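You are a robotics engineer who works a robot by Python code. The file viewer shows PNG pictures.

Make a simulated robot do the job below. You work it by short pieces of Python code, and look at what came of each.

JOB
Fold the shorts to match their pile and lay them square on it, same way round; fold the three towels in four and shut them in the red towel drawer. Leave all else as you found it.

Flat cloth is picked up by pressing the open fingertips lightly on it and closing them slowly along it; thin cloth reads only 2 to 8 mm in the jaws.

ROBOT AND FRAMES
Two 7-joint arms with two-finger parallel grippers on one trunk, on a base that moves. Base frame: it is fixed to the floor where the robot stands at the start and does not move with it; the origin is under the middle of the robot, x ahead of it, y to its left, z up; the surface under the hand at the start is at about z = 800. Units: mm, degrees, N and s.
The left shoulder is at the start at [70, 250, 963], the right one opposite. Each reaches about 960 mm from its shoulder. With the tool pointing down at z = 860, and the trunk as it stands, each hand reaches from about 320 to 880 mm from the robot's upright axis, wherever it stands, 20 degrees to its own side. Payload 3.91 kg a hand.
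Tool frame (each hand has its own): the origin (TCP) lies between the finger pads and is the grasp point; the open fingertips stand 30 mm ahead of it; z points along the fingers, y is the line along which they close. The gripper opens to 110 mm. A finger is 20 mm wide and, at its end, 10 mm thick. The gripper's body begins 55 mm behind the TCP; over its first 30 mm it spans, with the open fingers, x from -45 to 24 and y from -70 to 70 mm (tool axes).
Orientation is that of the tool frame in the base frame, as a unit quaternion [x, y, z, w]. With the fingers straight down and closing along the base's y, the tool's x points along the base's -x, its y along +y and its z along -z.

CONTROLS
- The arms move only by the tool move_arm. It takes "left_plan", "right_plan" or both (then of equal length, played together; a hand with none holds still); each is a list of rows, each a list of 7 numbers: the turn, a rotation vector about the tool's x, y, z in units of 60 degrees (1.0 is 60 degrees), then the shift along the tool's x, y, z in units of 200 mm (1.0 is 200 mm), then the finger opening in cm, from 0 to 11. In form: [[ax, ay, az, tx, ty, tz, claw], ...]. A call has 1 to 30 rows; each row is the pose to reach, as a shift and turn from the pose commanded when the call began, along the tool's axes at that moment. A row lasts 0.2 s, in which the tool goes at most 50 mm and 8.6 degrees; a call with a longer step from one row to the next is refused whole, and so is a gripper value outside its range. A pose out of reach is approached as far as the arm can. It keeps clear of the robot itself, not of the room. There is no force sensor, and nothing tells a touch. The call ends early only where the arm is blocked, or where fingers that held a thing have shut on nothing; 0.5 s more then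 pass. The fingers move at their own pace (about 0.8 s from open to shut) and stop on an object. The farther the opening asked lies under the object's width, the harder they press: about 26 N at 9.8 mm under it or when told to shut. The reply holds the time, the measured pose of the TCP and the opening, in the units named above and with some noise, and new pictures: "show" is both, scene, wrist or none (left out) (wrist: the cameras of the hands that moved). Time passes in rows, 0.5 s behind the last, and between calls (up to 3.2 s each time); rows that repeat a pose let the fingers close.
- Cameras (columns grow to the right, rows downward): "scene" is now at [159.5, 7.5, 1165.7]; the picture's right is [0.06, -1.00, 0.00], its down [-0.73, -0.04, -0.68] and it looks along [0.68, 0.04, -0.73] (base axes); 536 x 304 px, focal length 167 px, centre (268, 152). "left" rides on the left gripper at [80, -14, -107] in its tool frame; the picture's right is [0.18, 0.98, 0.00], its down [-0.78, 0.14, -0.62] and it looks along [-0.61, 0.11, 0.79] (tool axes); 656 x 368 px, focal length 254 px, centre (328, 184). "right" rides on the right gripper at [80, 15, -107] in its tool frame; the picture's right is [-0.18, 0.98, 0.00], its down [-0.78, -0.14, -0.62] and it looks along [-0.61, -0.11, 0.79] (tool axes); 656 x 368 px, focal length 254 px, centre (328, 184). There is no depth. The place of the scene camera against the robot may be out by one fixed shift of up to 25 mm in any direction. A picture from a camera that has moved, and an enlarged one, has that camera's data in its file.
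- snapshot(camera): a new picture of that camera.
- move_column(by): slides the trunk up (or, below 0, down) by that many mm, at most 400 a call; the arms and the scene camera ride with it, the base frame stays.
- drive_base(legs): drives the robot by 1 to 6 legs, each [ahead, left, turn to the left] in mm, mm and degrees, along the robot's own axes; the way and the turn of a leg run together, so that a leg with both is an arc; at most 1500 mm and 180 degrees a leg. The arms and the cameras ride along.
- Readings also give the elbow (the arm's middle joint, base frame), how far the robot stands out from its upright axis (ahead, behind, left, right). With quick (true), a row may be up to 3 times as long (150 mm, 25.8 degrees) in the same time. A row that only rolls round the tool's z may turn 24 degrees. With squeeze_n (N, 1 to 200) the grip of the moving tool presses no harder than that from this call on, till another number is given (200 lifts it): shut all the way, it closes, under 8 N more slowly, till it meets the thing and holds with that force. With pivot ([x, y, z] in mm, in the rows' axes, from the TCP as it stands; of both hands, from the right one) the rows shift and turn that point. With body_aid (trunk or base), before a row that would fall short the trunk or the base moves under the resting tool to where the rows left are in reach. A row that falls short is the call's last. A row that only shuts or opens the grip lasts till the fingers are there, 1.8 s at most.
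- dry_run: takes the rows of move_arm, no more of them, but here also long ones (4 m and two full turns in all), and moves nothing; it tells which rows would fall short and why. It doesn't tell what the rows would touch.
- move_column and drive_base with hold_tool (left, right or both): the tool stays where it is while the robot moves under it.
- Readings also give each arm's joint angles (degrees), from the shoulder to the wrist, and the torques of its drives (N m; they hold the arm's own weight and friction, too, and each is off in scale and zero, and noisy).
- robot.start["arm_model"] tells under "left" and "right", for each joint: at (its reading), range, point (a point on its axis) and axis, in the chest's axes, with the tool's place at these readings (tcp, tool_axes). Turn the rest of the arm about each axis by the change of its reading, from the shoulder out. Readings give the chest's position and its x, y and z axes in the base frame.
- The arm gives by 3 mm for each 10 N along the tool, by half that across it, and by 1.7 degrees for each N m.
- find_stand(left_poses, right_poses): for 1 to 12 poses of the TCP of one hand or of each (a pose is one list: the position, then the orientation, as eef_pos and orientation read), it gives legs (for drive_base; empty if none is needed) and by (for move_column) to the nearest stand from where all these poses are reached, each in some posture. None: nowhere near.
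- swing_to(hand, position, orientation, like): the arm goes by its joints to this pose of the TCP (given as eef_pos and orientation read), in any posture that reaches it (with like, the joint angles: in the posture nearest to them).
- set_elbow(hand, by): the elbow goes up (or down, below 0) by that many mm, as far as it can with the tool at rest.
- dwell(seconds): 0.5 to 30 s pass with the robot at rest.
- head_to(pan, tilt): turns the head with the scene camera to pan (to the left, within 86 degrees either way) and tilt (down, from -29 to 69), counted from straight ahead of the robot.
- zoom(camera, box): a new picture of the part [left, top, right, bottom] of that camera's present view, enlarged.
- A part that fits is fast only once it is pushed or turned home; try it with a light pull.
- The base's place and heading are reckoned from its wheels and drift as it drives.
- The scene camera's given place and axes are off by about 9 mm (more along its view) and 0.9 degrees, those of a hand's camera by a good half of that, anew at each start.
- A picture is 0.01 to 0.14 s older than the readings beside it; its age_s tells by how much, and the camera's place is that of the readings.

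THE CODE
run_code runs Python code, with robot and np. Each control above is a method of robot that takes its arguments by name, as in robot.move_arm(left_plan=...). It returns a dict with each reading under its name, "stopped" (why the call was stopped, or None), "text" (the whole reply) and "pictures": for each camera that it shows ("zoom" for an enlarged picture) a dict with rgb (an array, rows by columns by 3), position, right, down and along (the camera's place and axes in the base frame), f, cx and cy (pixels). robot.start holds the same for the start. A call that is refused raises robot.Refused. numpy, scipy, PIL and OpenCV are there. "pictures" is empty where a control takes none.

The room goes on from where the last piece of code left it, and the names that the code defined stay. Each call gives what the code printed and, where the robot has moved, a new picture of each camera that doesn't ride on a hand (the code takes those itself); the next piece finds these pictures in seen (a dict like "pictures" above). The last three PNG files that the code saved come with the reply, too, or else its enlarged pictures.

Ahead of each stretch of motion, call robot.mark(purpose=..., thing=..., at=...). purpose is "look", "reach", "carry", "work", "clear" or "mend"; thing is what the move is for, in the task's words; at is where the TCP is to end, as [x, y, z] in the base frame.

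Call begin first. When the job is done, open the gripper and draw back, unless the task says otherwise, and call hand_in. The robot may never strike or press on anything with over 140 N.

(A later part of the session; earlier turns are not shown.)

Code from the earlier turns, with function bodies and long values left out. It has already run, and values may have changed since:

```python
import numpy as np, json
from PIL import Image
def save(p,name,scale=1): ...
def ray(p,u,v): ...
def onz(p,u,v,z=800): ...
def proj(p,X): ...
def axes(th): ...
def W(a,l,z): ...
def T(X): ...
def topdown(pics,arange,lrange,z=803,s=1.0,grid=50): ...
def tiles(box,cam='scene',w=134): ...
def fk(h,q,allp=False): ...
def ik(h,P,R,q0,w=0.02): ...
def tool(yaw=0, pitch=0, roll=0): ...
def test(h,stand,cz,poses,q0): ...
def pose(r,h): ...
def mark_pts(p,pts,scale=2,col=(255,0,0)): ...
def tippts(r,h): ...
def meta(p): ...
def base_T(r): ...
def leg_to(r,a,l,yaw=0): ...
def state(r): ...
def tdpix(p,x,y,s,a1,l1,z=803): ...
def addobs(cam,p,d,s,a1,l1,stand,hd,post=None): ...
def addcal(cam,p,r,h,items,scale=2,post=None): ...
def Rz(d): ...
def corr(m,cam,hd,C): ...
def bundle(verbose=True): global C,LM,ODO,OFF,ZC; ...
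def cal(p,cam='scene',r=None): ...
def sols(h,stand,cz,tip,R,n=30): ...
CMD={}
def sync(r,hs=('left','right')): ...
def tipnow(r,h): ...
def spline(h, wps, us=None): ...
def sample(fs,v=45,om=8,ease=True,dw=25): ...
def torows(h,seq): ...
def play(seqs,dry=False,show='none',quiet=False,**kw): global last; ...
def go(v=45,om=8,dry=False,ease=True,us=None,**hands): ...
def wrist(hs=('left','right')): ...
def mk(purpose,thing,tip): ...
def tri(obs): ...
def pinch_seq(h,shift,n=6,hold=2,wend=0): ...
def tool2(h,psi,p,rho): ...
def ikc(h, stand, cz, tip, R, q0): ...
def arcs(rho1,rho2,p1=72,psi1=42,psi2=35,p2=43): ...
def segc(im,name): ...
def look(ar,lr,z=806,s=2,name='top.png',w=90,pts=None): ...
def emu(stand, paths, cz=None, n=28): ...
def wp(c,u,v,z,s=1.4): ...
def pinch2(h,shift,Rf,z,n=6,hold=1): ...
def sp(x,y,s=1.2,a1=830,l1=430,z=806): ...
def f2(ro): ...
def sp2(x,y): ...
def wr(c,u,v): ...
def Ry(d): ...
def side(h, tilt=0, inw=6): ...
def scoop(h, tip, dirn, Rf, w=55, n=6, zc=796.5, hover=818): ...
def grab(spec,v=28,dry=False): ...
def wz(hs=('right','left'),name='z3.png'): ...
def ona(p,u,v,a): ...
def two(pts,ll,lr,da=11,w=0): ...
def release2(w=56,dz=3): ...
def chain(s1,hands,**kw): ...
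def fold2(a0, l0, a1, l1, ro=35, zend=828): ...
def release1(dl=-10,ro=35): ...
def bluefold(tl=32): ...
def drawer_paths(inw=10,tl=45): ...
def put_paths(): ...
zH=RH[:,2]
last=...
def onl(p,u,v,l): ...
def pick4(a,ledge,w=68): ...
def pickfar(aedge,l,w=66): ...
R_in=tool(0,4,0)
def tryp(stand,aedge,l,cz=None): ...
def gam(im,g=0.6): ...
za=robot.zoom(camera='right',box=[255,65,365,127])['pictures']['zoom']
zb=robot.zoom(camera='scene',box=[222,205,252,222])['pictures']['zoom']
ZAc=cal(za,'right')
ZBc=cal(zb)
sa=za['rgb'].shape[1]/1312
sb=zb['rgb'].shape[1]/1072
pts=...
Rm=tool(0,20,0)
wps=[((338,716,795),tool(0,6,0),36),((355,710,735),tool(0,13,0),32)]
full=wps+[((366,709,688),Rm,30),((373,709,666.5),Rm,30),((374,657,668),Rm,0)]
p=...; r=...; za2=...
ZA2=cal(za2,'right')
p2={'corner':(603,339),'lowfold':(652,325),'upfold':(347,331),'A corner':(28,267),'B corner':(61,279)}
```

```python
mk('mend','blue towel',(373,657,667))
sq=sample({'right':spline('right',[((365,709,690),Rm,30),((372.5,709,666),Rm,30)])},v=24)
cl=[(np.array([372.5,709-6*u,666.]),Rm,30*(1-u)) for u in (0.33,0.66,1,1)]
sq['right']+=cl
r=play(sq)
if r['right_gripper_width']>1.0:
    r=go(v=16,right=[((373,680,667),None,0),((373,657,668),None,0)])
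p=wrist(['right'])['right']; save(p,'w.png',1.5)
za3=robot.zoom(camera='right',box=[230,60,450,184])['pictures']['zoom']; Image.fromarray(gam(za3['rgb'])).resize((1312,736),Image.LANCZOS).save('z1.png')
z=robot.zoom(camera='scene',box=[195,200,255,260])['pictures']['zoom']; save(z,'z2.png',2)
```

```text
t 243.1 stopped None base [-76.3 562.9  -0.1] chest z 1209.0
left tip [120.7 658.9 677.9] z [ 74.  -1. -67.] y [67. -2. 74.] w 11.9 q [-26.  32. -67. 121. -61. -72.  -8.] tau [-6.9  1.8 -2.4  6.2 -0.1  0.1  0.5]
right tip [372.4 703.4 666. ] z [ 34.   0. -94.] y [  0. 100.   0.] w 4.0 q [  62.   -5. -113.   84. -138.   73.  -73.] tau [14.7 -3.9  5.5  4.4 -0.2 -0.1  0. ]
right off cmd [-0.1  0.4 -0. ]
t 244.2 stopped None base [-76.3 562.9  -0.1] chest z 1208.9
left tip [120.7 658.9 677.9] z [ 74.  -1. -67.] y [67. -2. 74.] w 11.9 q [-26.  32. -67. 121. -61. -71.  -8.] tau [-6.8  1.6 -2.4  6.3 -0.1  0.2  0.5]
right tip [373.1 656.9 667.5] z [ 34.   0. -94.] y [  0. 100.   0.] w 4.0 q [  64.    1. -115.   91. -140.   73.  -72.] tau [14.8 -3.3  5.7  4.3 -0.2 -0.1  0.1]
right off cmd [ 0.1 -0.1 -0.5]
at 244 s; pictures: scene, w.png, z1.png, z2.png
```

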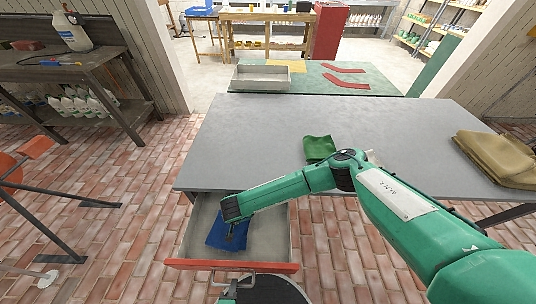

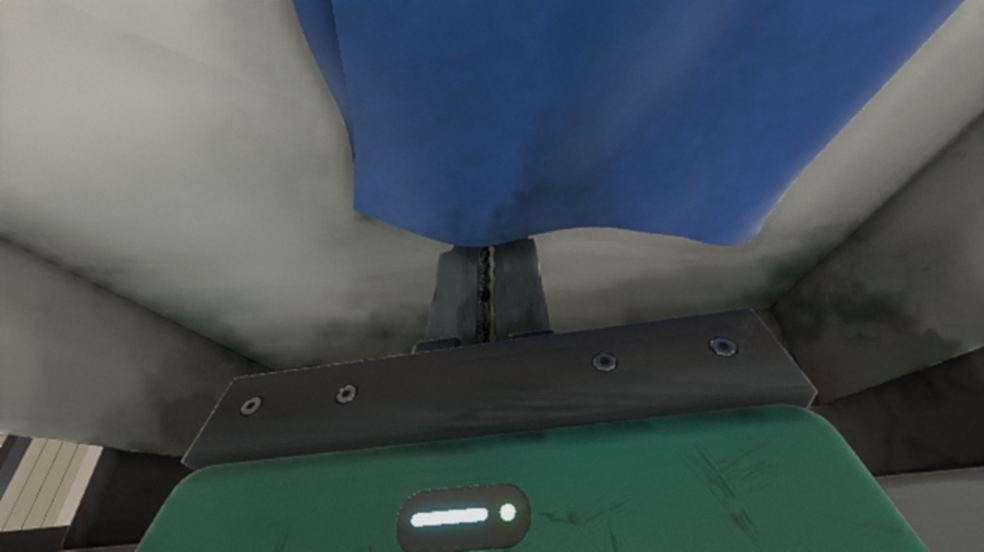

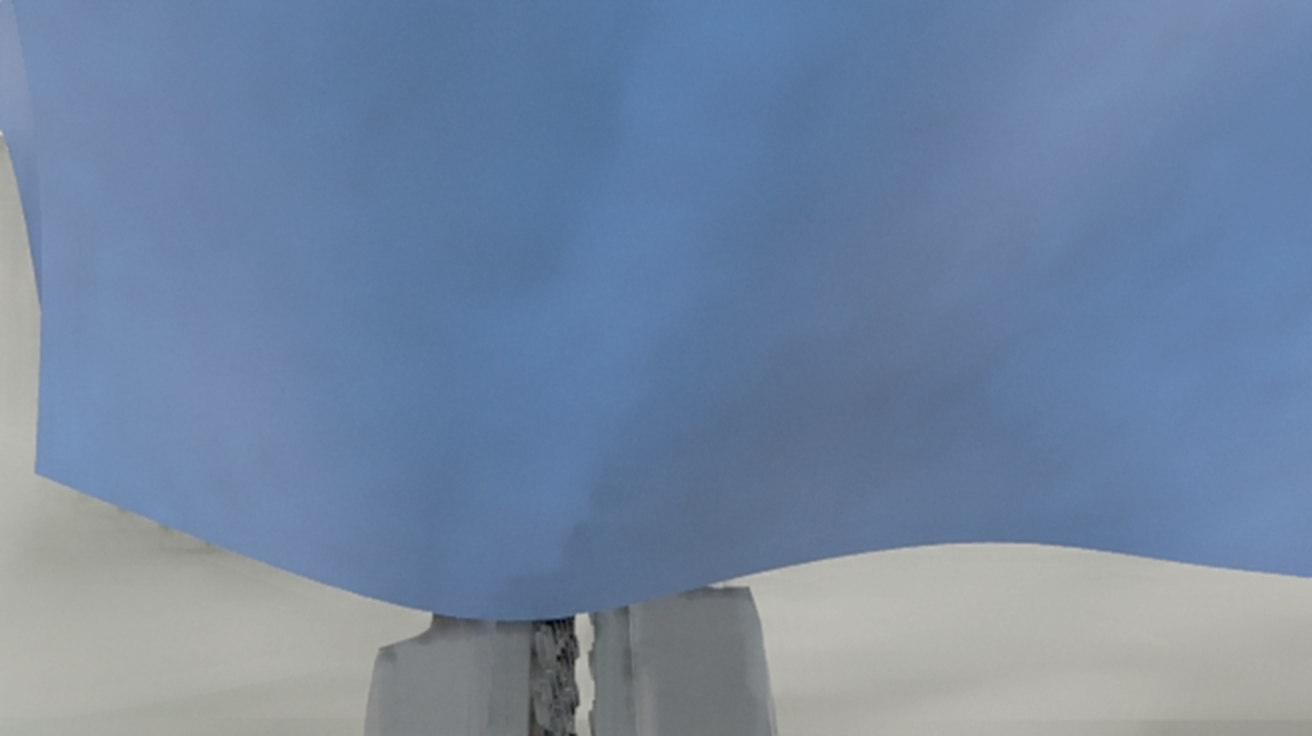

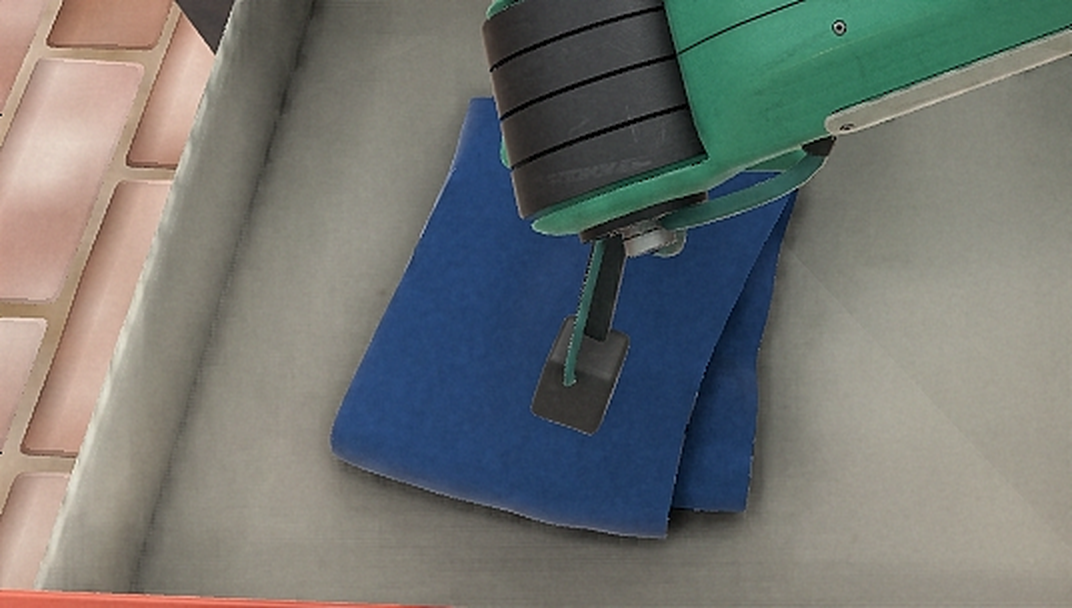

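```python
zc2=cal(z)
for n,(u,v) in dict(farleft=(471,99),nearleft=(331,447),nearright=(667,538),farright=(790,172),inner=(746,512)).items():
    print(n,T(onz(zc2,u/2,v/2,672)))
print('Acorner wrist',T(onz(p,354/1.5,208/1.5,672)),'far-left wrist',T(onz(p,745/1.5,245/1.5,678)))
print([ (j['range']) for j in robot.start['arm_model']['left']['joints']] if 'joints' in robot.start['arm_model']['left'] else robot.start['arm_model']['left'])
print(zH, CMD['left'][0])
RP=side('right',16,-22)
print(RP.round(2))
t0=CMD['left'][0]
lw=[(t0-45*zH,None,36),((105,700,790),side('right',36,-6),20),((200,770,810),side('right',22,-16),10),((295,772,735),RP,10),((322,752,676),RP,10)]
r=go(v=45,dry=True,left=lw)
```

```text
farleft [381.2 760.7 672. ]
nearleft [244.1 786.3 672. ]
nearright [215.1 653.8 672. ]
farright [351.3 618.8 672. ]
inner [223.9 625.2 672. ]
Acorner wrist [346. 610. 672.] far-left wrist [401.9 765.3 678. ]
{'at': [-26.59, 124.29, 24.1, 119.83, -66.45, 70.0, -139.1], 'range': [[-66.0, 170.0], [-23.0, 147.0], [-147.0, 147.0], [2.0, 144.0], [-164.0, 164.0], [-115.0, 115.0], [-172.0, 172.0]], 'point': [[66.6, 173.3, 0.8], [66.6, 248.9, 0.8], [96.7, 348.0, 61.5], [186.1, 574.6, 201.0], [284.8, 514.4, 168.3], [464.6, 360.9, 82.4], [465.1, 361.4, 27.4]], 'axis': [[0.0, -1.0, -0.0011], [0.8958, 0.0005, -0.4445], [-0.2504, -0.8256, -0.5056], [0.0306, 0.5152, -0.8565], [-0.7149, 0.6102, 0.3415], [0.6526, 0.7576, 0.0125], [-0.0085, -0.0092, 0.9999]], 'slides': [False, False, False, False, False, False, False], 'tcp': [466.2, 362.6, -107.6], 'tool_axes': [[-1.0, -0.0027, -0.0085], [-0.0028, 1.0, 0.0091], [0.0085, 0.0092, -0.9999]]}
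[ 0.7  0.  -0.7] [120.9 657.9 677.5]
[[ 0.1  1.   0.3]
 [ 0.9  0.  -0.4]
 [-0.4  0.3 -0.9]]
13 rows; left hand would fall short: row 5, 6, 7, 8, 9, 10, 11 (row 5: joint 4 at its end (1 is at the shoulder); short by 38.0 mm and 6.0 degrees; another posture of the arm reaches the last pose; with body_aid the robot looks for a place from which the rows are in reach)
at 244 s; pictures: scene
```

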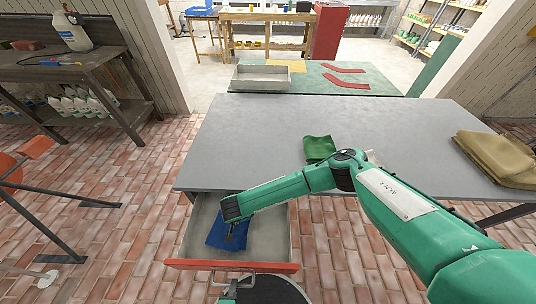

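```python
mk('mend','blue towel',(350,672,760))
sq={'right':[(np.array([374.,657,668]),Rm,14),(np.array([376.,657,671]),Rm,22)]}
sq=chain(sq,{'right':[((370,659,700),tool(0,18,0),30),((350,672,760),tool(0,9,0),40)]},v=30)
r=play(sq)
p=wrist(['right'])['right']; save(p,'w.png',1.5)
za3=robot.zoom(camera='right',box=[230,20,410,121])['pictures']['zoom']; Image.fromarray(gam(za3['rgb'])).resize((1312,736),Image.LANCZOS).save('z1.png')
z=robot.zoom(camera='scene',box=[195,200,255,260])['pictures']['zoom']; save(z,'z2.png',2)
```

```text
t 246.4 stopped None base [-76.3 562.9  -0.2] chest z 1208.8
left tip [120.6 658.8 677.9] z [ 74.  -1. -67.] y [67. -2. 74.] w 11.9 q [-26.  32. -67. 121. -61. -72.  -8.] tau [-6.9  2.  -2.6  6.4 -0.   0.2  0.5]
right tip [350.1 671.9 759.7] z [ 16.  -0. -99.] y [  0. 100.  -0.] w 38.7 q [  70.    2. -105.   98. -122.   80.  -77.] tau [15.2 -2.7  6.1  3.8 -0.2 -0.2  0.1]
right off cmd [ 0.1 -0.1 -0.3]
at 246 s; pictures: scene, w.png, z1.png, z2.png
```

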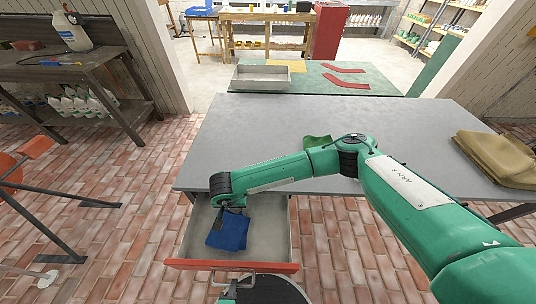

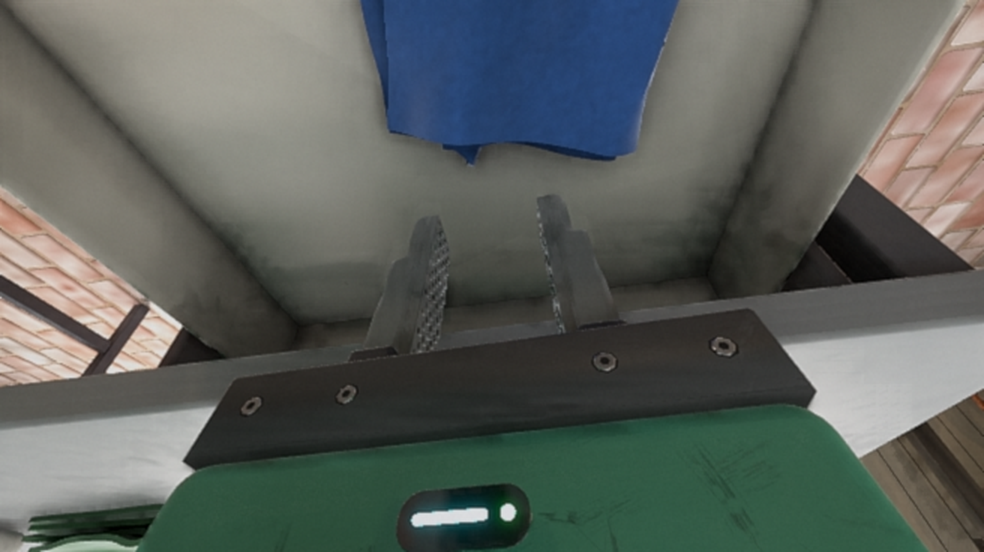

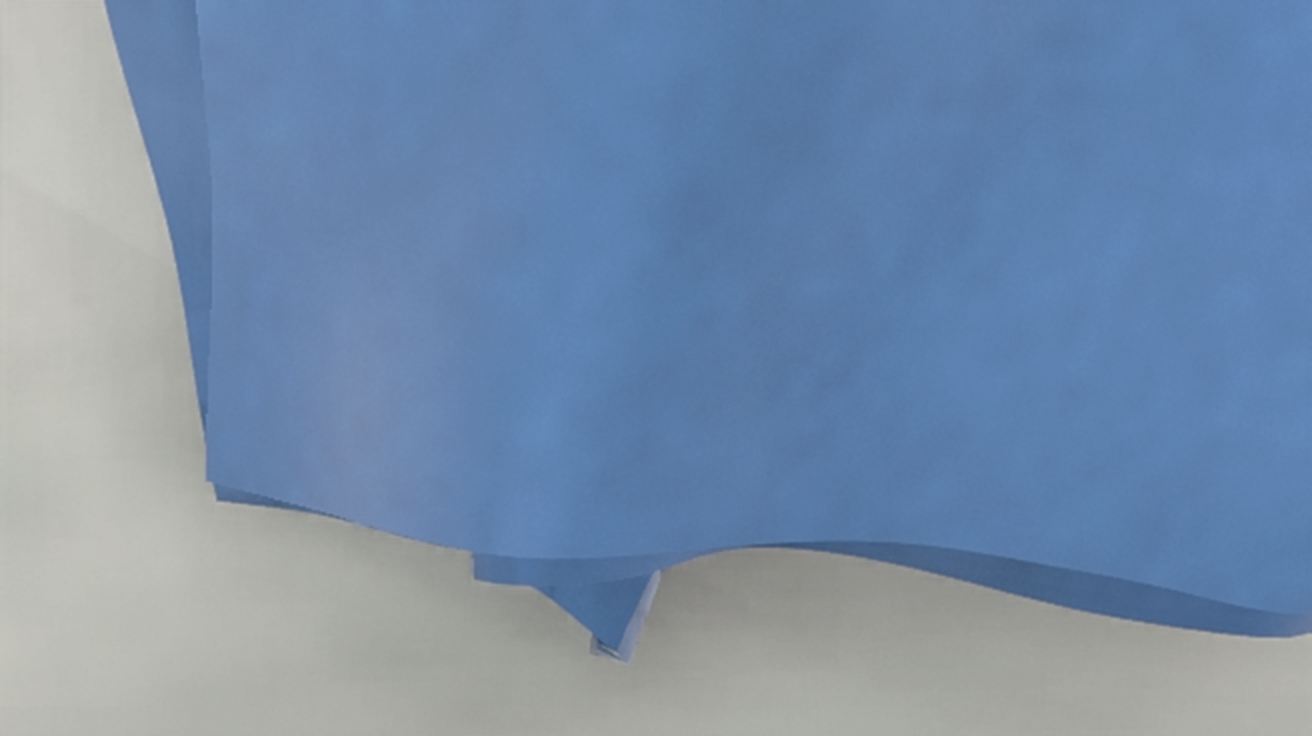

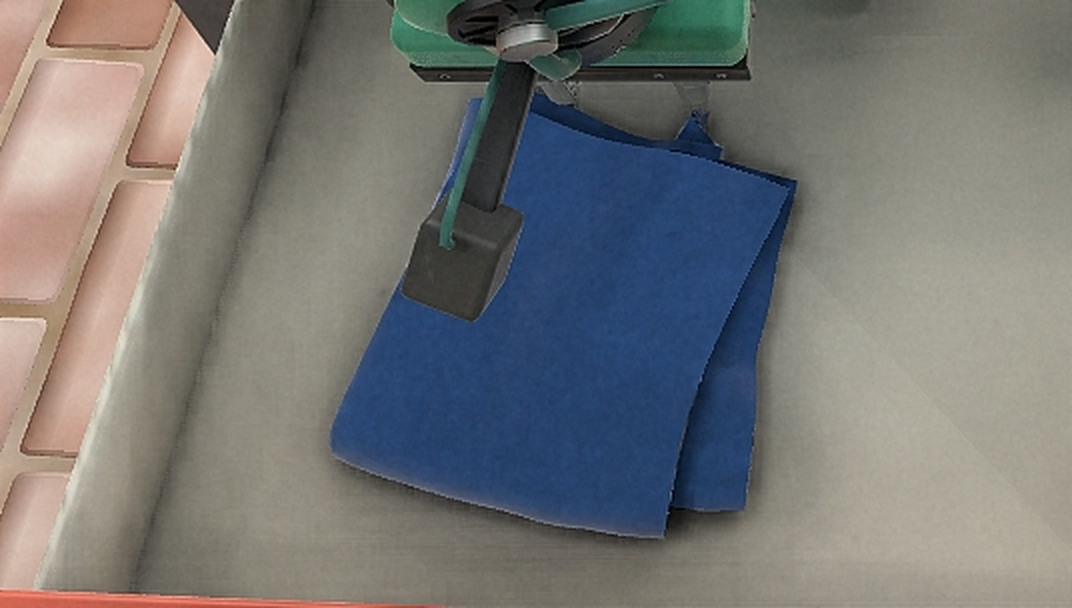

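```python
yw=-11
dv=np.array([-np.sin(np.radians(yw)),np.cos(np.radians(yw)),0])
edge=np.array([311,772.5,0]); c=edge-26*dv
spec={'right':scoop('right',(c[0],c[1]),-dv,lambda u:tool(yw,4,-6.5-7*u*u),w=66,n=7,hover=705,zc=665)}
print(c)
b=base_T(last)
for rl in (-25,-35,-45):
    emu(b[:2],{'right':[((c[0],c[1],705),tool(yw,4,-6.5),66),((c[0],c[1],665),tool(yw,4,-6.5),66),((c[0]-6,c[1]-30,665),tool(yw,4,-13.5),0),((292,650,740),tool(-5,4,-20),0),((287,600,790),tool(0,4,rl),0),((287,640,745),tool(0,4,rl),0),((287,700,715),tool(0,4,rl*0.75),0),((287,745,690),tool(0,4,-10),0),((287,755,681),tool(0,4,-4),0)]})
im=topdown([p],(220,420),(590,860),z=672,s=3); Image.fromarray(im).save('top.png')
```

```text
[306. 747.   0.]
[-76.3 562.9] rows per waypoint 3 : every row is in reach
[-76.3 562.9] rows per waypoint 3 : every row is in reach
[-76.3 562.9] rows per waypoint 3 : right hand would fall short: row 21 (row 21: the arm would meet the robot's body; short by 19.0 mm and 4.0 degrees; another posture of the arm reaches the last pose; with body_aid the robot looks for a place from which the rows are in reach)
at 246 s; pictures: scene, top.png
```

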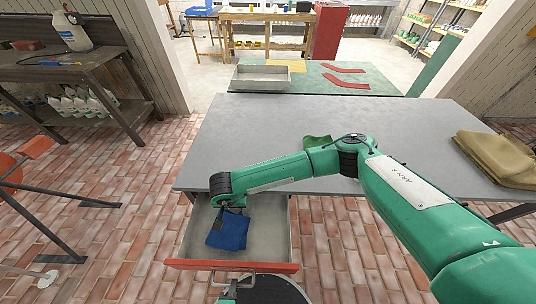

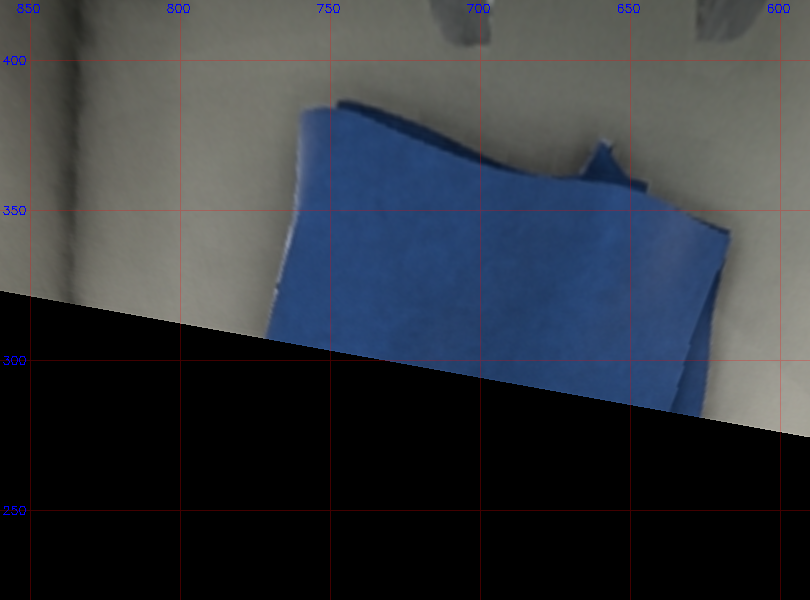

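```python
mk('mend','blue towel',(300,718,665))
spec={'right':scoop('right',(308,747),-dv,lambda u:tool(yw,4,-6-7.5*u*u),w=66,n=7,hover=708,zc=665)}
r=grab(spec)
print(r['right_gripper_width'])
if r['right_gripper_width']>9:
    r=go(v=30,right=[((298,700,705),tool(-9,4,-16),0),((292,650,765),tool(-4,4,-24),0),((288,605,800),tool(0,4,-32),0)])
p=wrist(['right'])['right']; save(p,'w.png',1.5)
z=robot.zoom(camera='scene',box=[200,170,300,260])['pictures']['zoom']; Image.fromarray(gam(z['rgb'],0.75)).resize((1072,608),Image.LANCZOS).save('z2.png')
```

```text
15 rows; every row is in reach
t 249.8 stopped None base [-76.3 562.9  -0.2] chest z 1208.3
left tip [120.6 658.8 677.9] z [ 75.  -1. -67.] y [67. -2. 75.] w 11.9 q [-26.  32. -67. 121. -61. -72.  -8.] tau [-7.   1.7 -2.4  6.4  0.   0.1  0.5]
right tip [302.4 719.7 669.2] z [  2. -24. -97.] y [ 20.  95. -23.] w 15.2 q [  59.  -14. -109.   73. -117.   86.  -72.] tau [10.6 -3.   2.8  3.6  0.4 -0.2  0.1]
right off cmd [0.1 2.2 4.2]
15.2
t 251.7 stopped None base [-76.3 562.9  -0.2] chest z 1208.3
left tip [120.6 658.8 677.9] z [ 74.  -1. -67.] y [67. -2. 74.] w 11.9 q [-26.  32. -67. 121. -61. -72.  -8.] tau [-6.8  2.  -2.2  6.5 -0.2  0.2  0.6]
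right tip [288.2 604.1 800.2] z [  6. -53. -85.] y [  4.  85. -53.] w 12.3 q [  78.   -9. -114.   96.  -98.  101.  -70.] tau [15.  -2.   6.   2.6  0.4  0.3  0.1]
right off cmd [ 0.2 -0.9  0.2]
at 252 s; pictures: scene, w.png, z2.png
```

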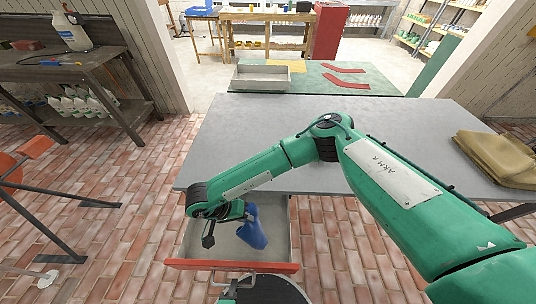

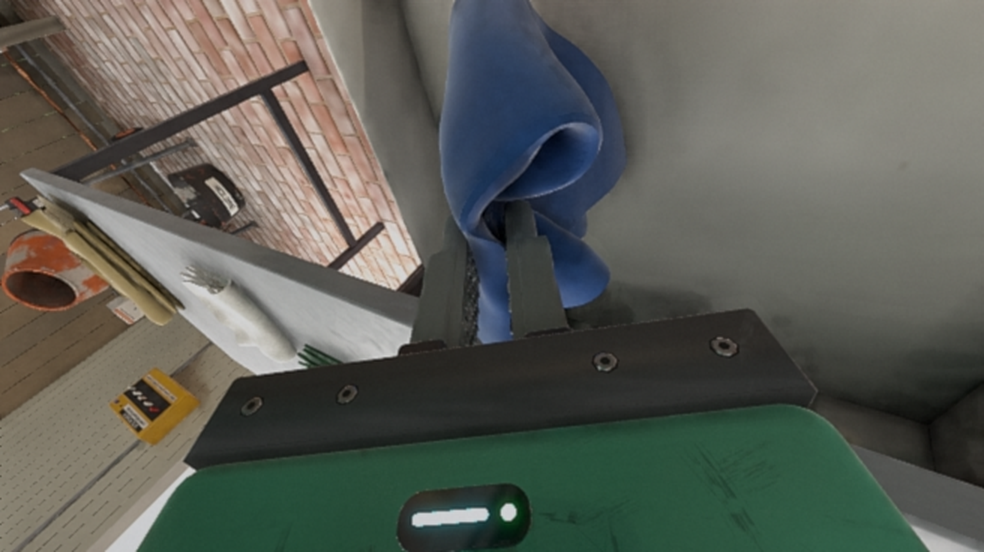

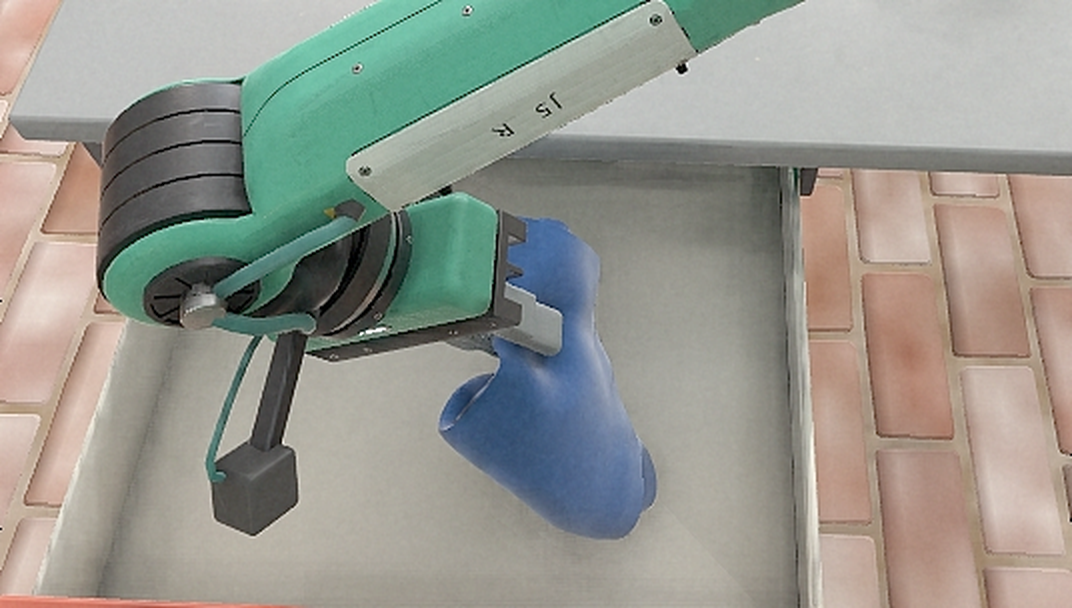

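```python
za4=robot.zoom(camera='right',box=[230,0,480,230])['pictures']['zoom']; Image.fromarray(gam(za4['rgb'])).resize((1312,736),Image.LANCZOS).save('z1.png')
z4=robot.zoom(camera='scene',box=[232,198,274,254])['pictures']['zoom']; Image.fromarray(gam(z4['rgb'],0.75)).resize((1072,608),Image.LANCZOS).save('z2.png')
zl=robot.snapshot(camera='left')['pictures']['left']; save(zl,'w.png',1.5)
```

```text
at 253 s; pictures: z1.png, z2.png, w.png
```

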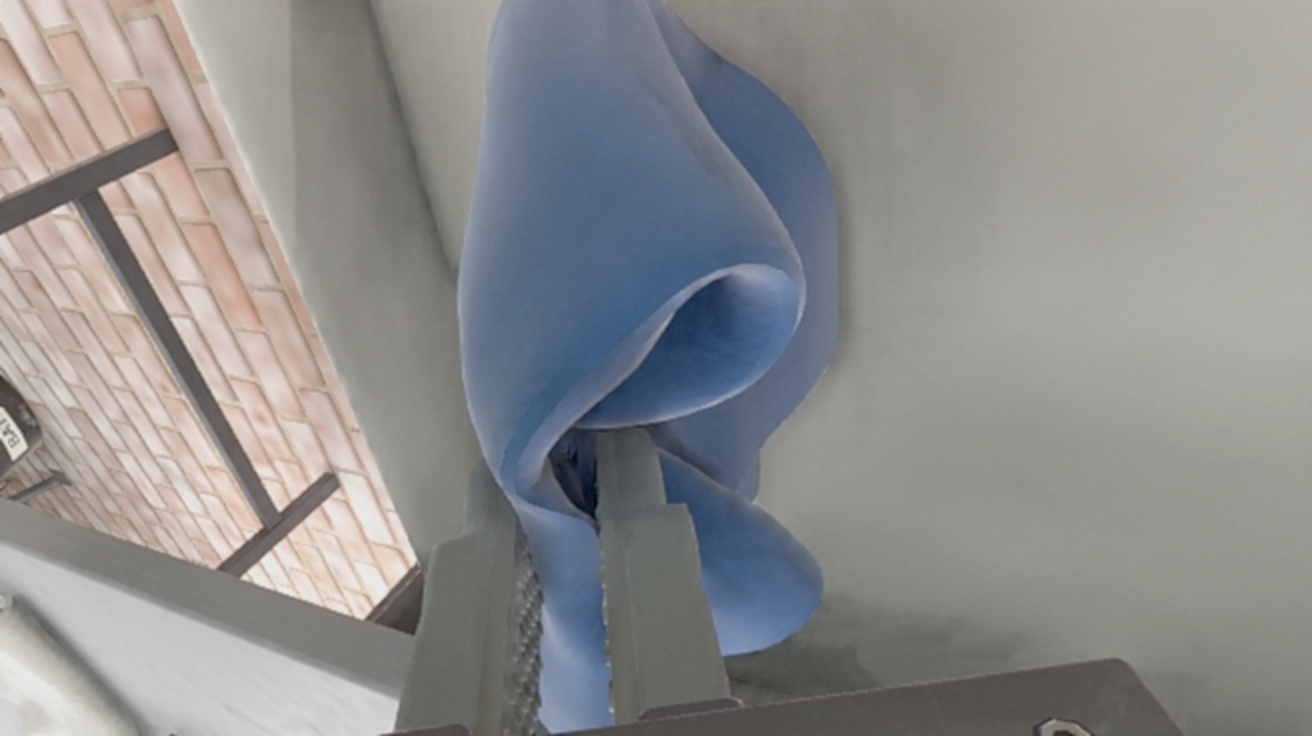

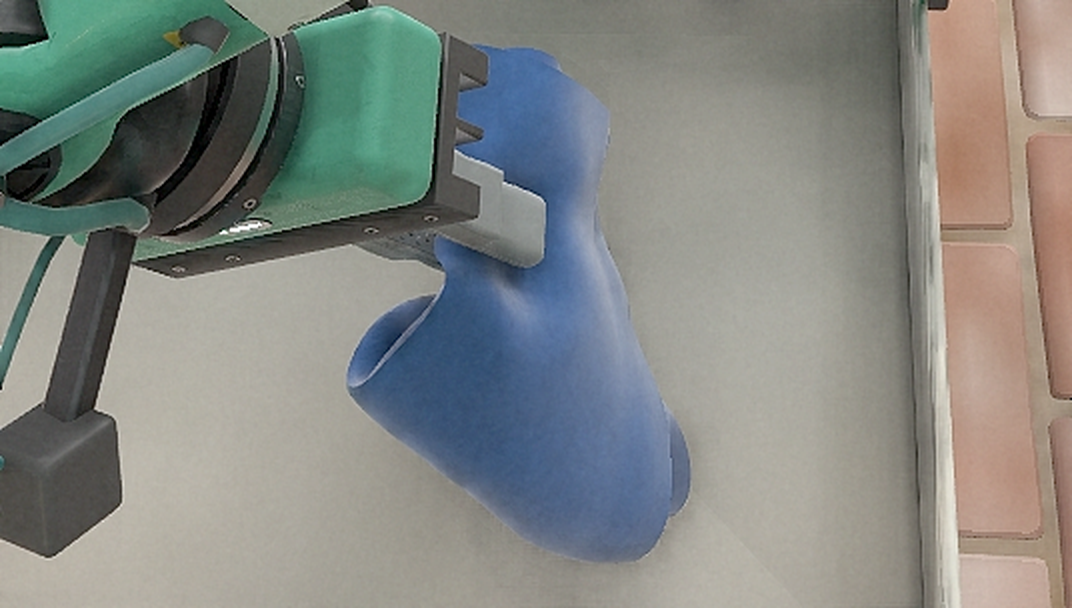

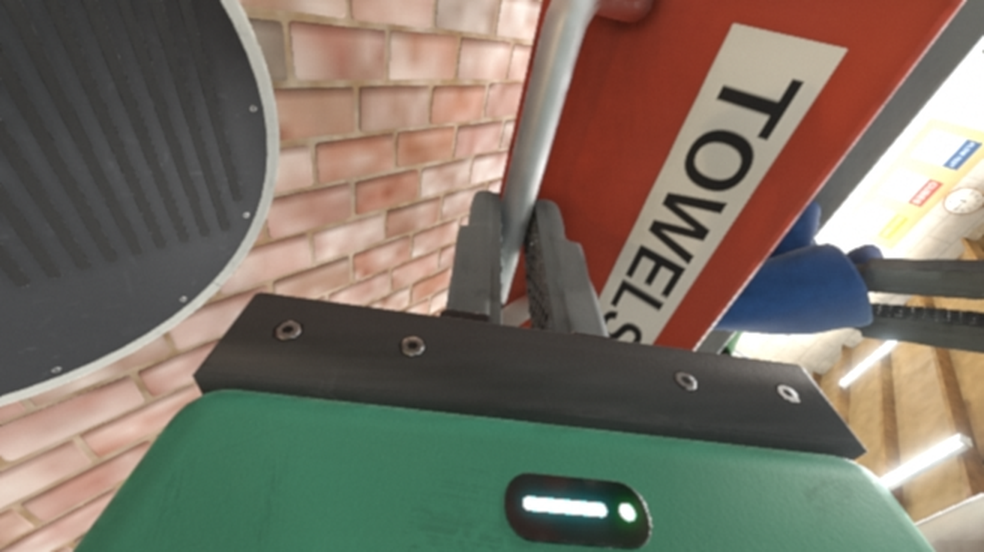

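```python
ZA4=cal(za4,'right')
print(T(ZA4['position']))
for uv in [(670,15),(800,115),(836,200),(836,340),(762,450),(755,498),(820,590)]:
    print(uv,[T(onz(ZA4,uv[0]*sa,uv[1]*sa,zz)) for zz in (740,720,700)])
```

```text
[198.7 688.9 904.7]
(670, 15) [array([224.3, 607. , 740. ]), array([227.4, 597. , 720. ]), array([230.5, 587.1, 700. ])]
(800, 115) [array([242.9, 631.1, 740. ]), array([248.2, 624.1, 720. ]), array([253.6, 617.1, 700. ])]
(836, 200) [array([258.3, 637.8, 740. ]), array([265.5, 631.6, 720. ]), array([272.8, 625.4, 700. ])]
(836, 340) [array([287.6, 638. , 740. ]), array([298.4, 631.8, 720. ]), array([309.2, 625.6, 700. ])]
(762, 450) [array([319. , 619.3, 740. ]), array([333.6, 610.9, 720. ]), array([348.2, 602.5, 700. ])]
(755, 498) [array([334.8, 616.5, 740. ]), array([351.4, 607.7, 720. ]), array([367.9, 598.9, 700. ])]
(820, 590) [array([364. , 633.8, 740. ]), array([384.1, 627.1, 720. ]), array([404.2, 620.4, 700. ])]
at 253 s; pictures: none, as the robot has not moved
```

```python
wps=[((288,602,772),tool(0,4,-33),0),((288,635,752),tool(0,4,-33),0),((288,690,728),tool(0,4,-27),0),((288,738,702),tool(0,4,-14),0),((288,764,683),tool(0,4,-3),0)]
r=go(v=24,dry=True,right=wps)
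if 'every row' in r['text']:
    mk('mend','blue towel',wps[-1][0])
    r=go(v=24,right=wps)
p=wrist(['right'])['right']; save(p,'w.png',1.5)
z=robot.zoom(camera='scene',box=[185,195,265,265])['pictures']['zoom']; Image.fromarray(gam(z['rgb'],0.75)).resize((1072,608),Image.LANCZOS).save('z2.png')
```

```text
10 rows; every row is in reach
t 255.8 stopped None base [-76.3 562.9  -0.1] chest z 1208.4
left tip [120.6 658.8 677.9] z [ 75.  -1. -67.] y [67. -2. 75.] w 11.9 q [-26.  32. -67. 121. -61. -72.  -8.] tau [-6.4  2.2 -2.3  6.7  0.1  0.3  0.6]
right tip [287.3 763.6 683.2] z [   7.   -5. -100.] y [  0. 100.  -5.] w 12.1 q [  66.  -16. -115.   78. -114.   72.  -75.] tau [13.3 -4.8  6.   3.8 -0.1 -0.2  0.1]
right off cmd [-0.7 -0.4  0.2]
at 256 s; pictures: scene, w.png, z2.png
```

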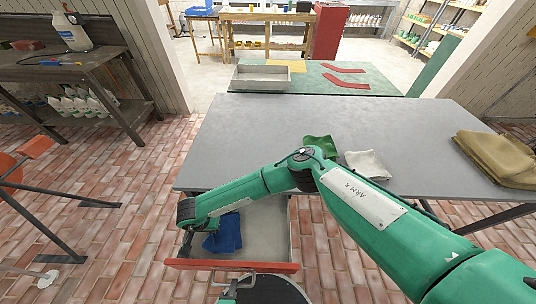

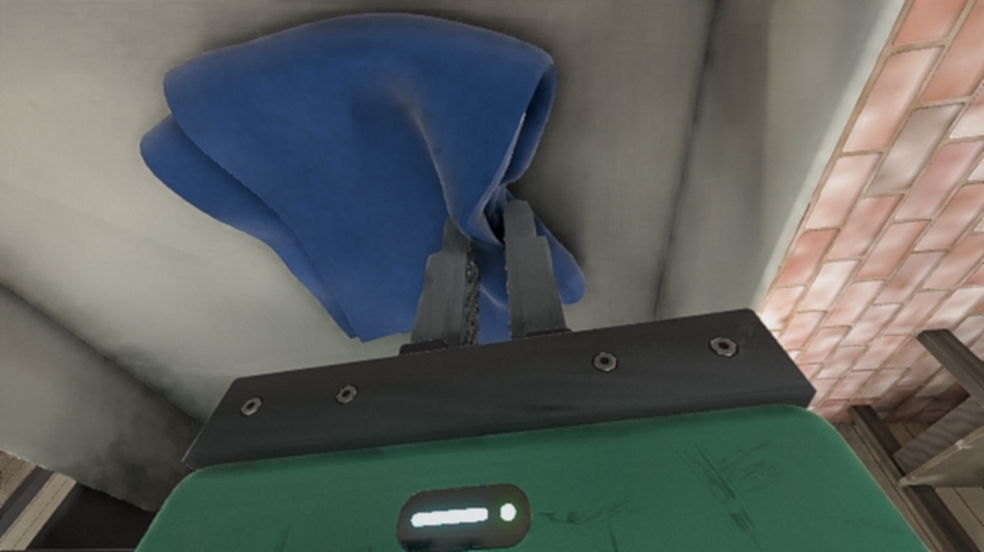

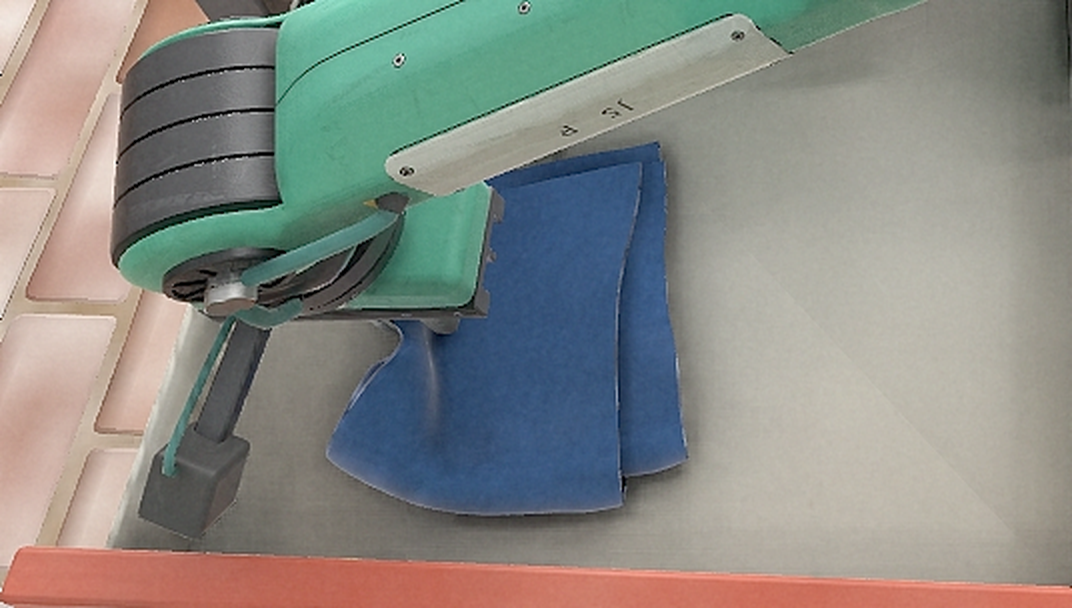

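```python
wps=[((288,772,685),tool(0,4,-1),40),((288,786,694),R_in,48),((288,796,727),None,48),((296,788,790),None,56),((330,740,860),tool(-12,3,0),60)]
mk('clear','blue towel',wps[-1][0])
sq=sample({'right':spline('right',wps[:3])},v=14,dw=14,ease=False)
sq=chain(sq,{'right':wps[3:]},v=42,ease=False)
r=play(sq,dry=True)
if 'every row' in r['text']: r=play(sq)
za=robot.zoom(camera='right',box=[180,0,400,124])['pictures']['zoom']; Image.fromarray(gam(za['rgb'])).resize((1312,736),Image.LANCZOS).save('z1.png')
z=robot.zoom(camera='scene',box=[195,200,255,260])['pictures']['zoom']; Image.fromarray(gam(z['rgb'],0.75)).resize((1072,608),Image.LANCZOS).save('z2.png')
pp=look((170,420),(440,870),z=670,s=2)
```

```text
11 rows; every row is in reach
t 258.3 stopped None base [-76.3 562.9  -0.1] chest z 1208.8
left tip [120.6 658.9 677.9] z [ 75.  -1. -67.] y [67. -2. 74.] w 11.9 q [-26.  32. -67. 121. -61. -72.  -8.] tau [-6.5  1.7 -2.3  6.2 -0.1  0.1  0.5]
right tip [330.4 739.3 861. ] z [   5.   -1. -100.] y [21. 98.  1.] w 60.3 q [  79.   -7. -100.   94. -104.   84.  -65.] tau [16.2 -1.4  6.7  2.8  0.1 -0.1  0. ]
right off cmd [ 0.4 -0.7  1. ]
at 258 s; pictures: scene, z1.png, z2.png, top.png
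```

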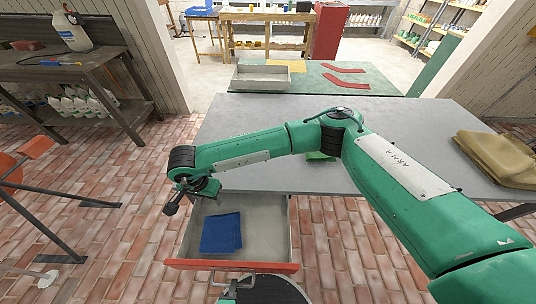

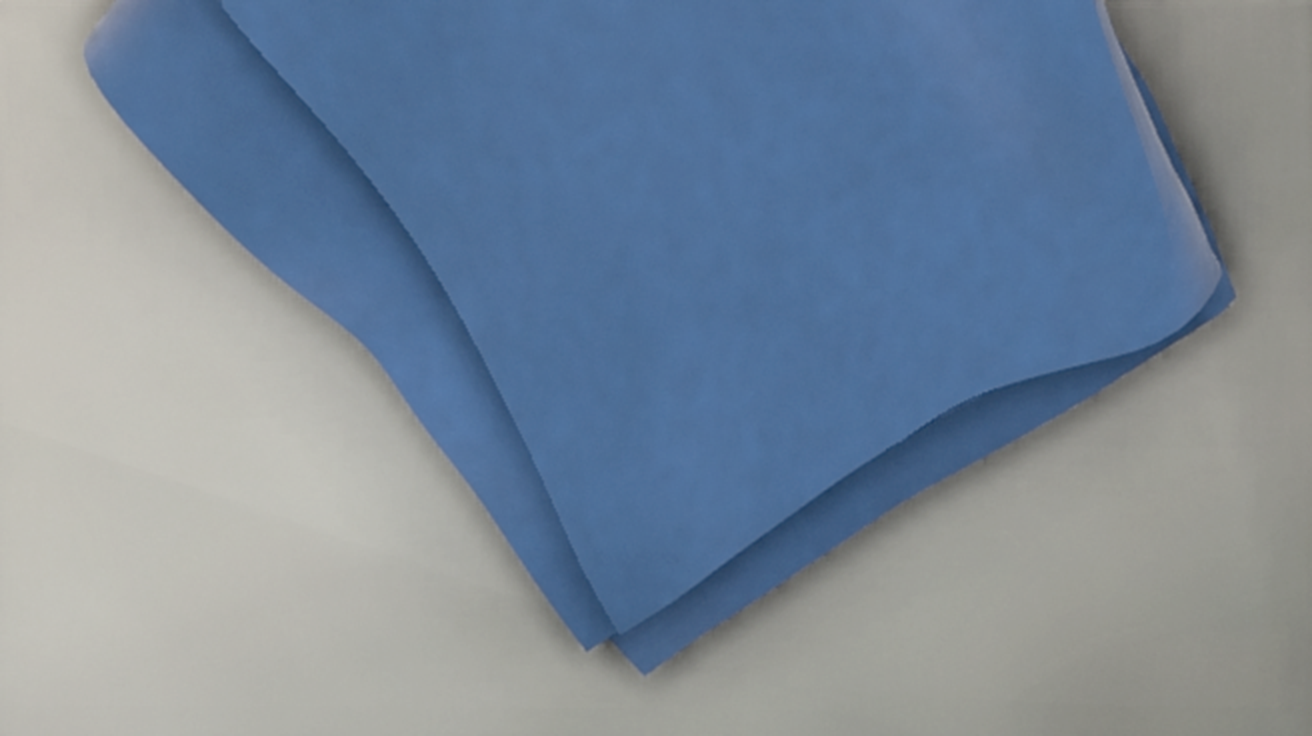

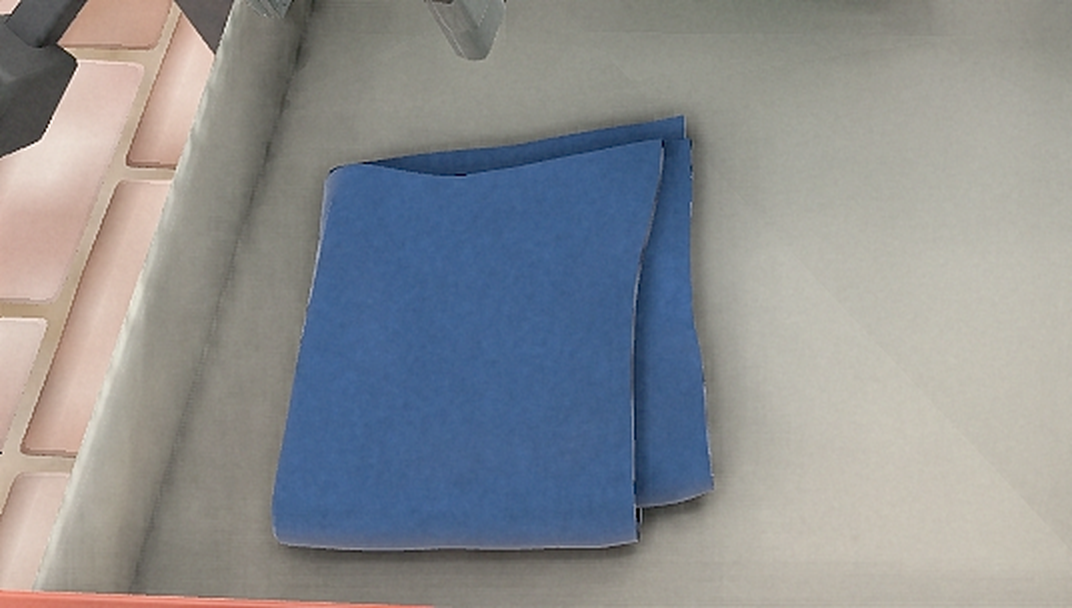

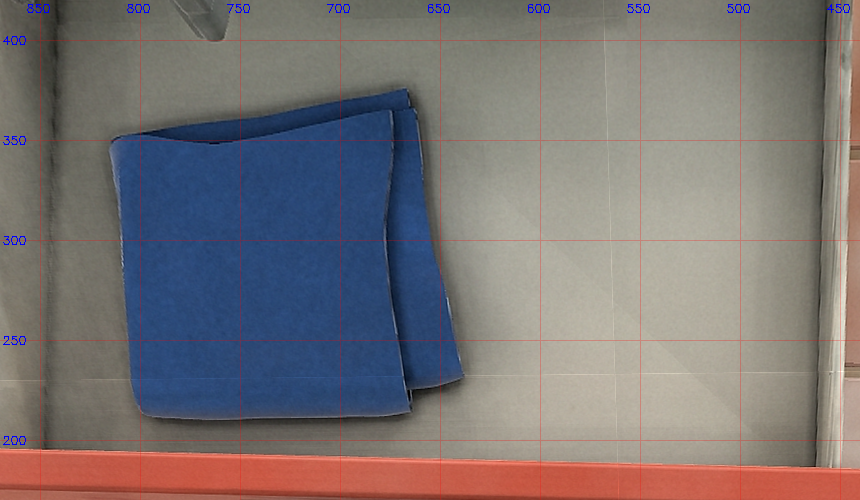

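```python
mk('reach','green towel',(646,292,801))
wps=[((470,560,905),tool(-50,0,0),66),((674,292,872),side('right',-6.5,4),66)]
r=go(v=48,dry=True,right=wps)
if 'every row' in r['text']: r=go(v=48,right=wps)
p=wrist(['right'])['right']; save(p,'w.png',1.5)
Image.fromarray(topdown([p],(520,760),(170,410),z=806,s=3)).save('top2.png')
pp=look((420,760),(-10,410),z=806,s=2)
```

```text
14 rows; every row is in reach
t 261.7 stopped None base [-76.3 562.9  -0.2] chest z 1208.9
left tip [120.6 658.9 678. ] z [ 75.  -1. -67.] y [67. -2. 74.] w 11.9 q [-26.  32. -67. 121. -61. -72.  -8.] tau [-6.6  0.8 -3.1  6.6 -0.   0.6  0.5]
right tip [674.1 291.  872.2] z [-11.   7. -99.] y [ 99.   0. -11.] w 66.2 q [ 80.  26. -88.  49. -89.  86. -67.] tau [22.   1.6  4.8  1.8  0.1 -0.1  0.1]
right off cmd [ 0.1 -1.   0.2]
at 262 s; pictures: scene, w.png, top2.png, top.png
```

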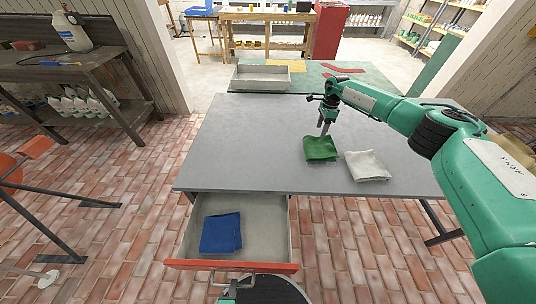

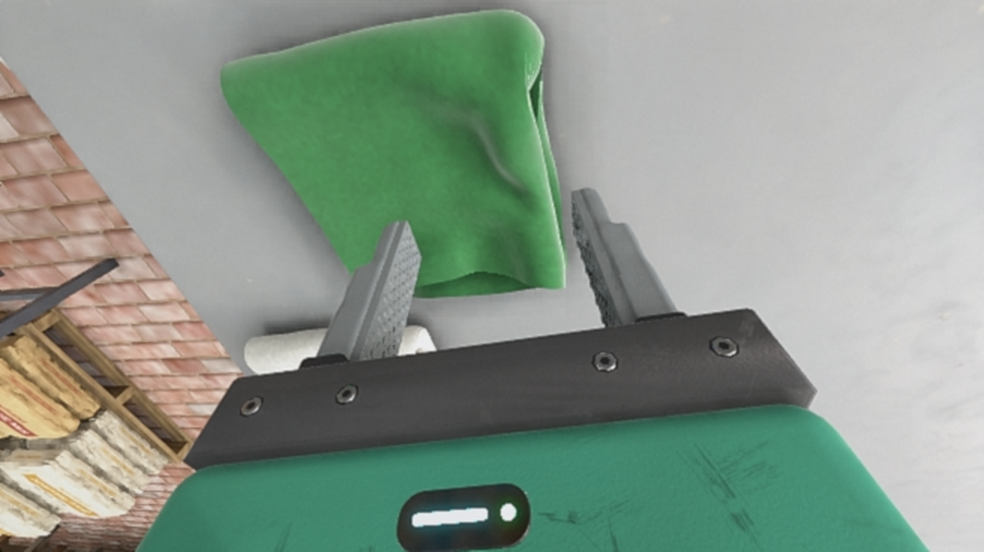

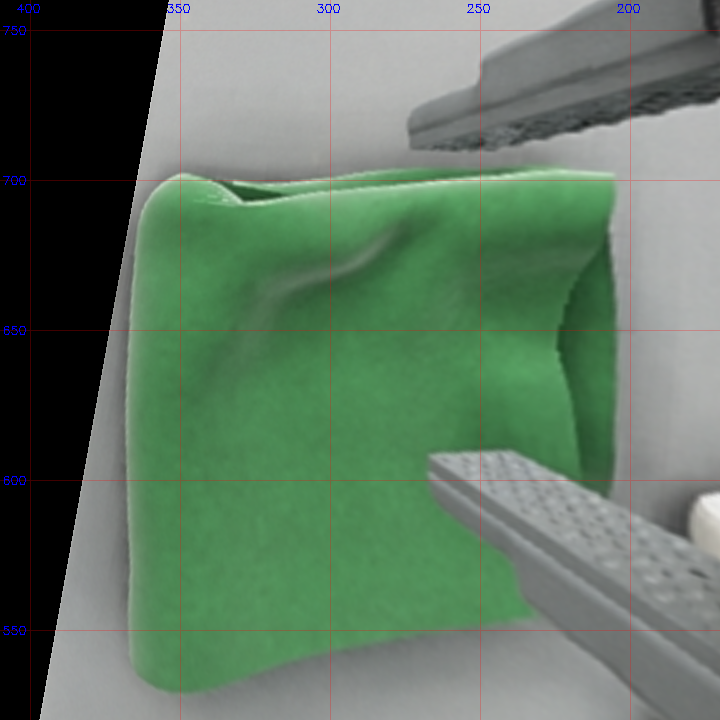

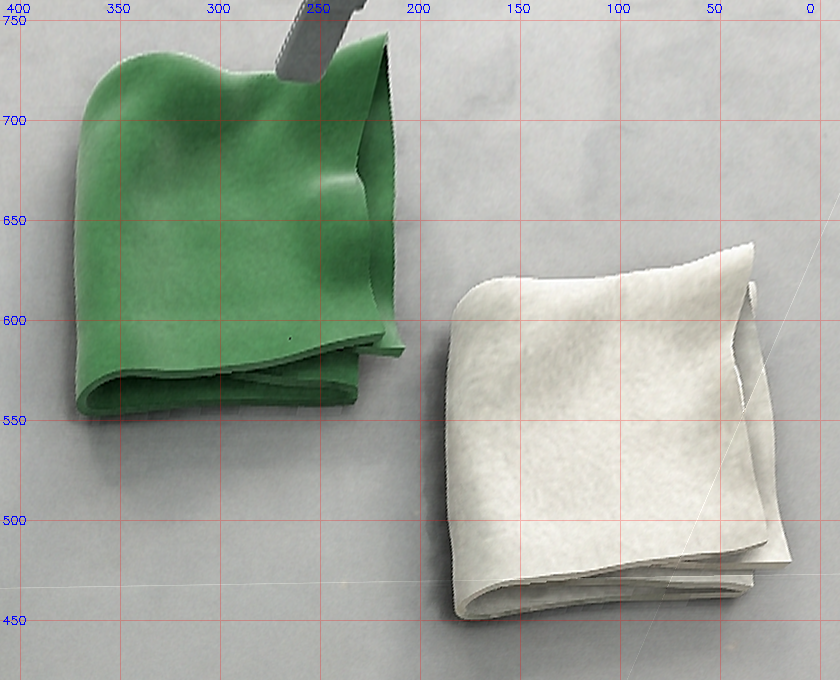

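```python
spec={'right':scoop('right',(702+7-33,291),(-1,0,0),lambda u:side('right',-8.5-6*u*u,4),w=66,n=7,hover=845,zc=802)}
r=grab(spec)
if r['right_gripper_width']>12:
    mk('carry','green towel',(288,605,685))
    r=go(v=32,right=[((636,293,845),side('right',-10,4),0),((605,305,905),side('right',-4,4),0),((580,335,935),side('right',-2,4),0)])
p=wrist(['right'])['right']; save(p,'w.png',1.5)
pc=cal(robot.snapshot(camera='scene')['pictures']['scene']); u,v=proj(pc,W(580,335,905))
z=robot.zoom(camera='scene',box=[u-40,v-28,u+40,v+32])['pictures']['zoom']; Image.fromarray(gam(z['rgb'],0.75)).resize((1072,608),Image.LANCZOS).save('z2.png')
```

```text
12 rows; every row is in reach
t 264.4 stopped None base [-76.3 562.9  -0.2] chest z 1208.9
left tip [120.6 658.9 677.9] z [ 75.  -1. -67.] y [67. -2. 74.] w 11.9 q [-26.  32. -67. 121. -61. -71.  -8.] tau [-6.9  0.9 -2.9  6.3 -0.1  0.3  0.5]
right tip [648.  290.8 807.3] z [-25.   7. -97.] y [ 97.   0. -25.] w 15.6 q [ 75.  22. -89.  40. -87.  88. -72.] tau [15.5  1.1  2.3  1.9  0.4  0.1  0. ]
right off cmd [ 2.  -0.2  5.3]
t 266.2 stopped None base [-76.3 562.9  -0.2] chest z 1209.0
left tip [120.6 658.9 678. ] z [ 75.  -1. -67.] y [67. -2. 74.] w 11.9 q [-26.  32. -67. 121. -61. -72.  -8.] tau [-6.5  1.  -2.9  6.9 -0.   0.9  0.5]
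right tip [579.8 333.8 935. ] z [  -4.    7. -100.] y [100.  -0.  -4.] w 12.5 q [ 83.  39. -87.  84. -91.  87. -45.] tau [19.1  1.3  7.   1.5  0.2 -0.2  0. ]
right off cmd [-0.2 -1.2 -0. ]
at 267 s; pictures: scene, w.png, z2.png
```

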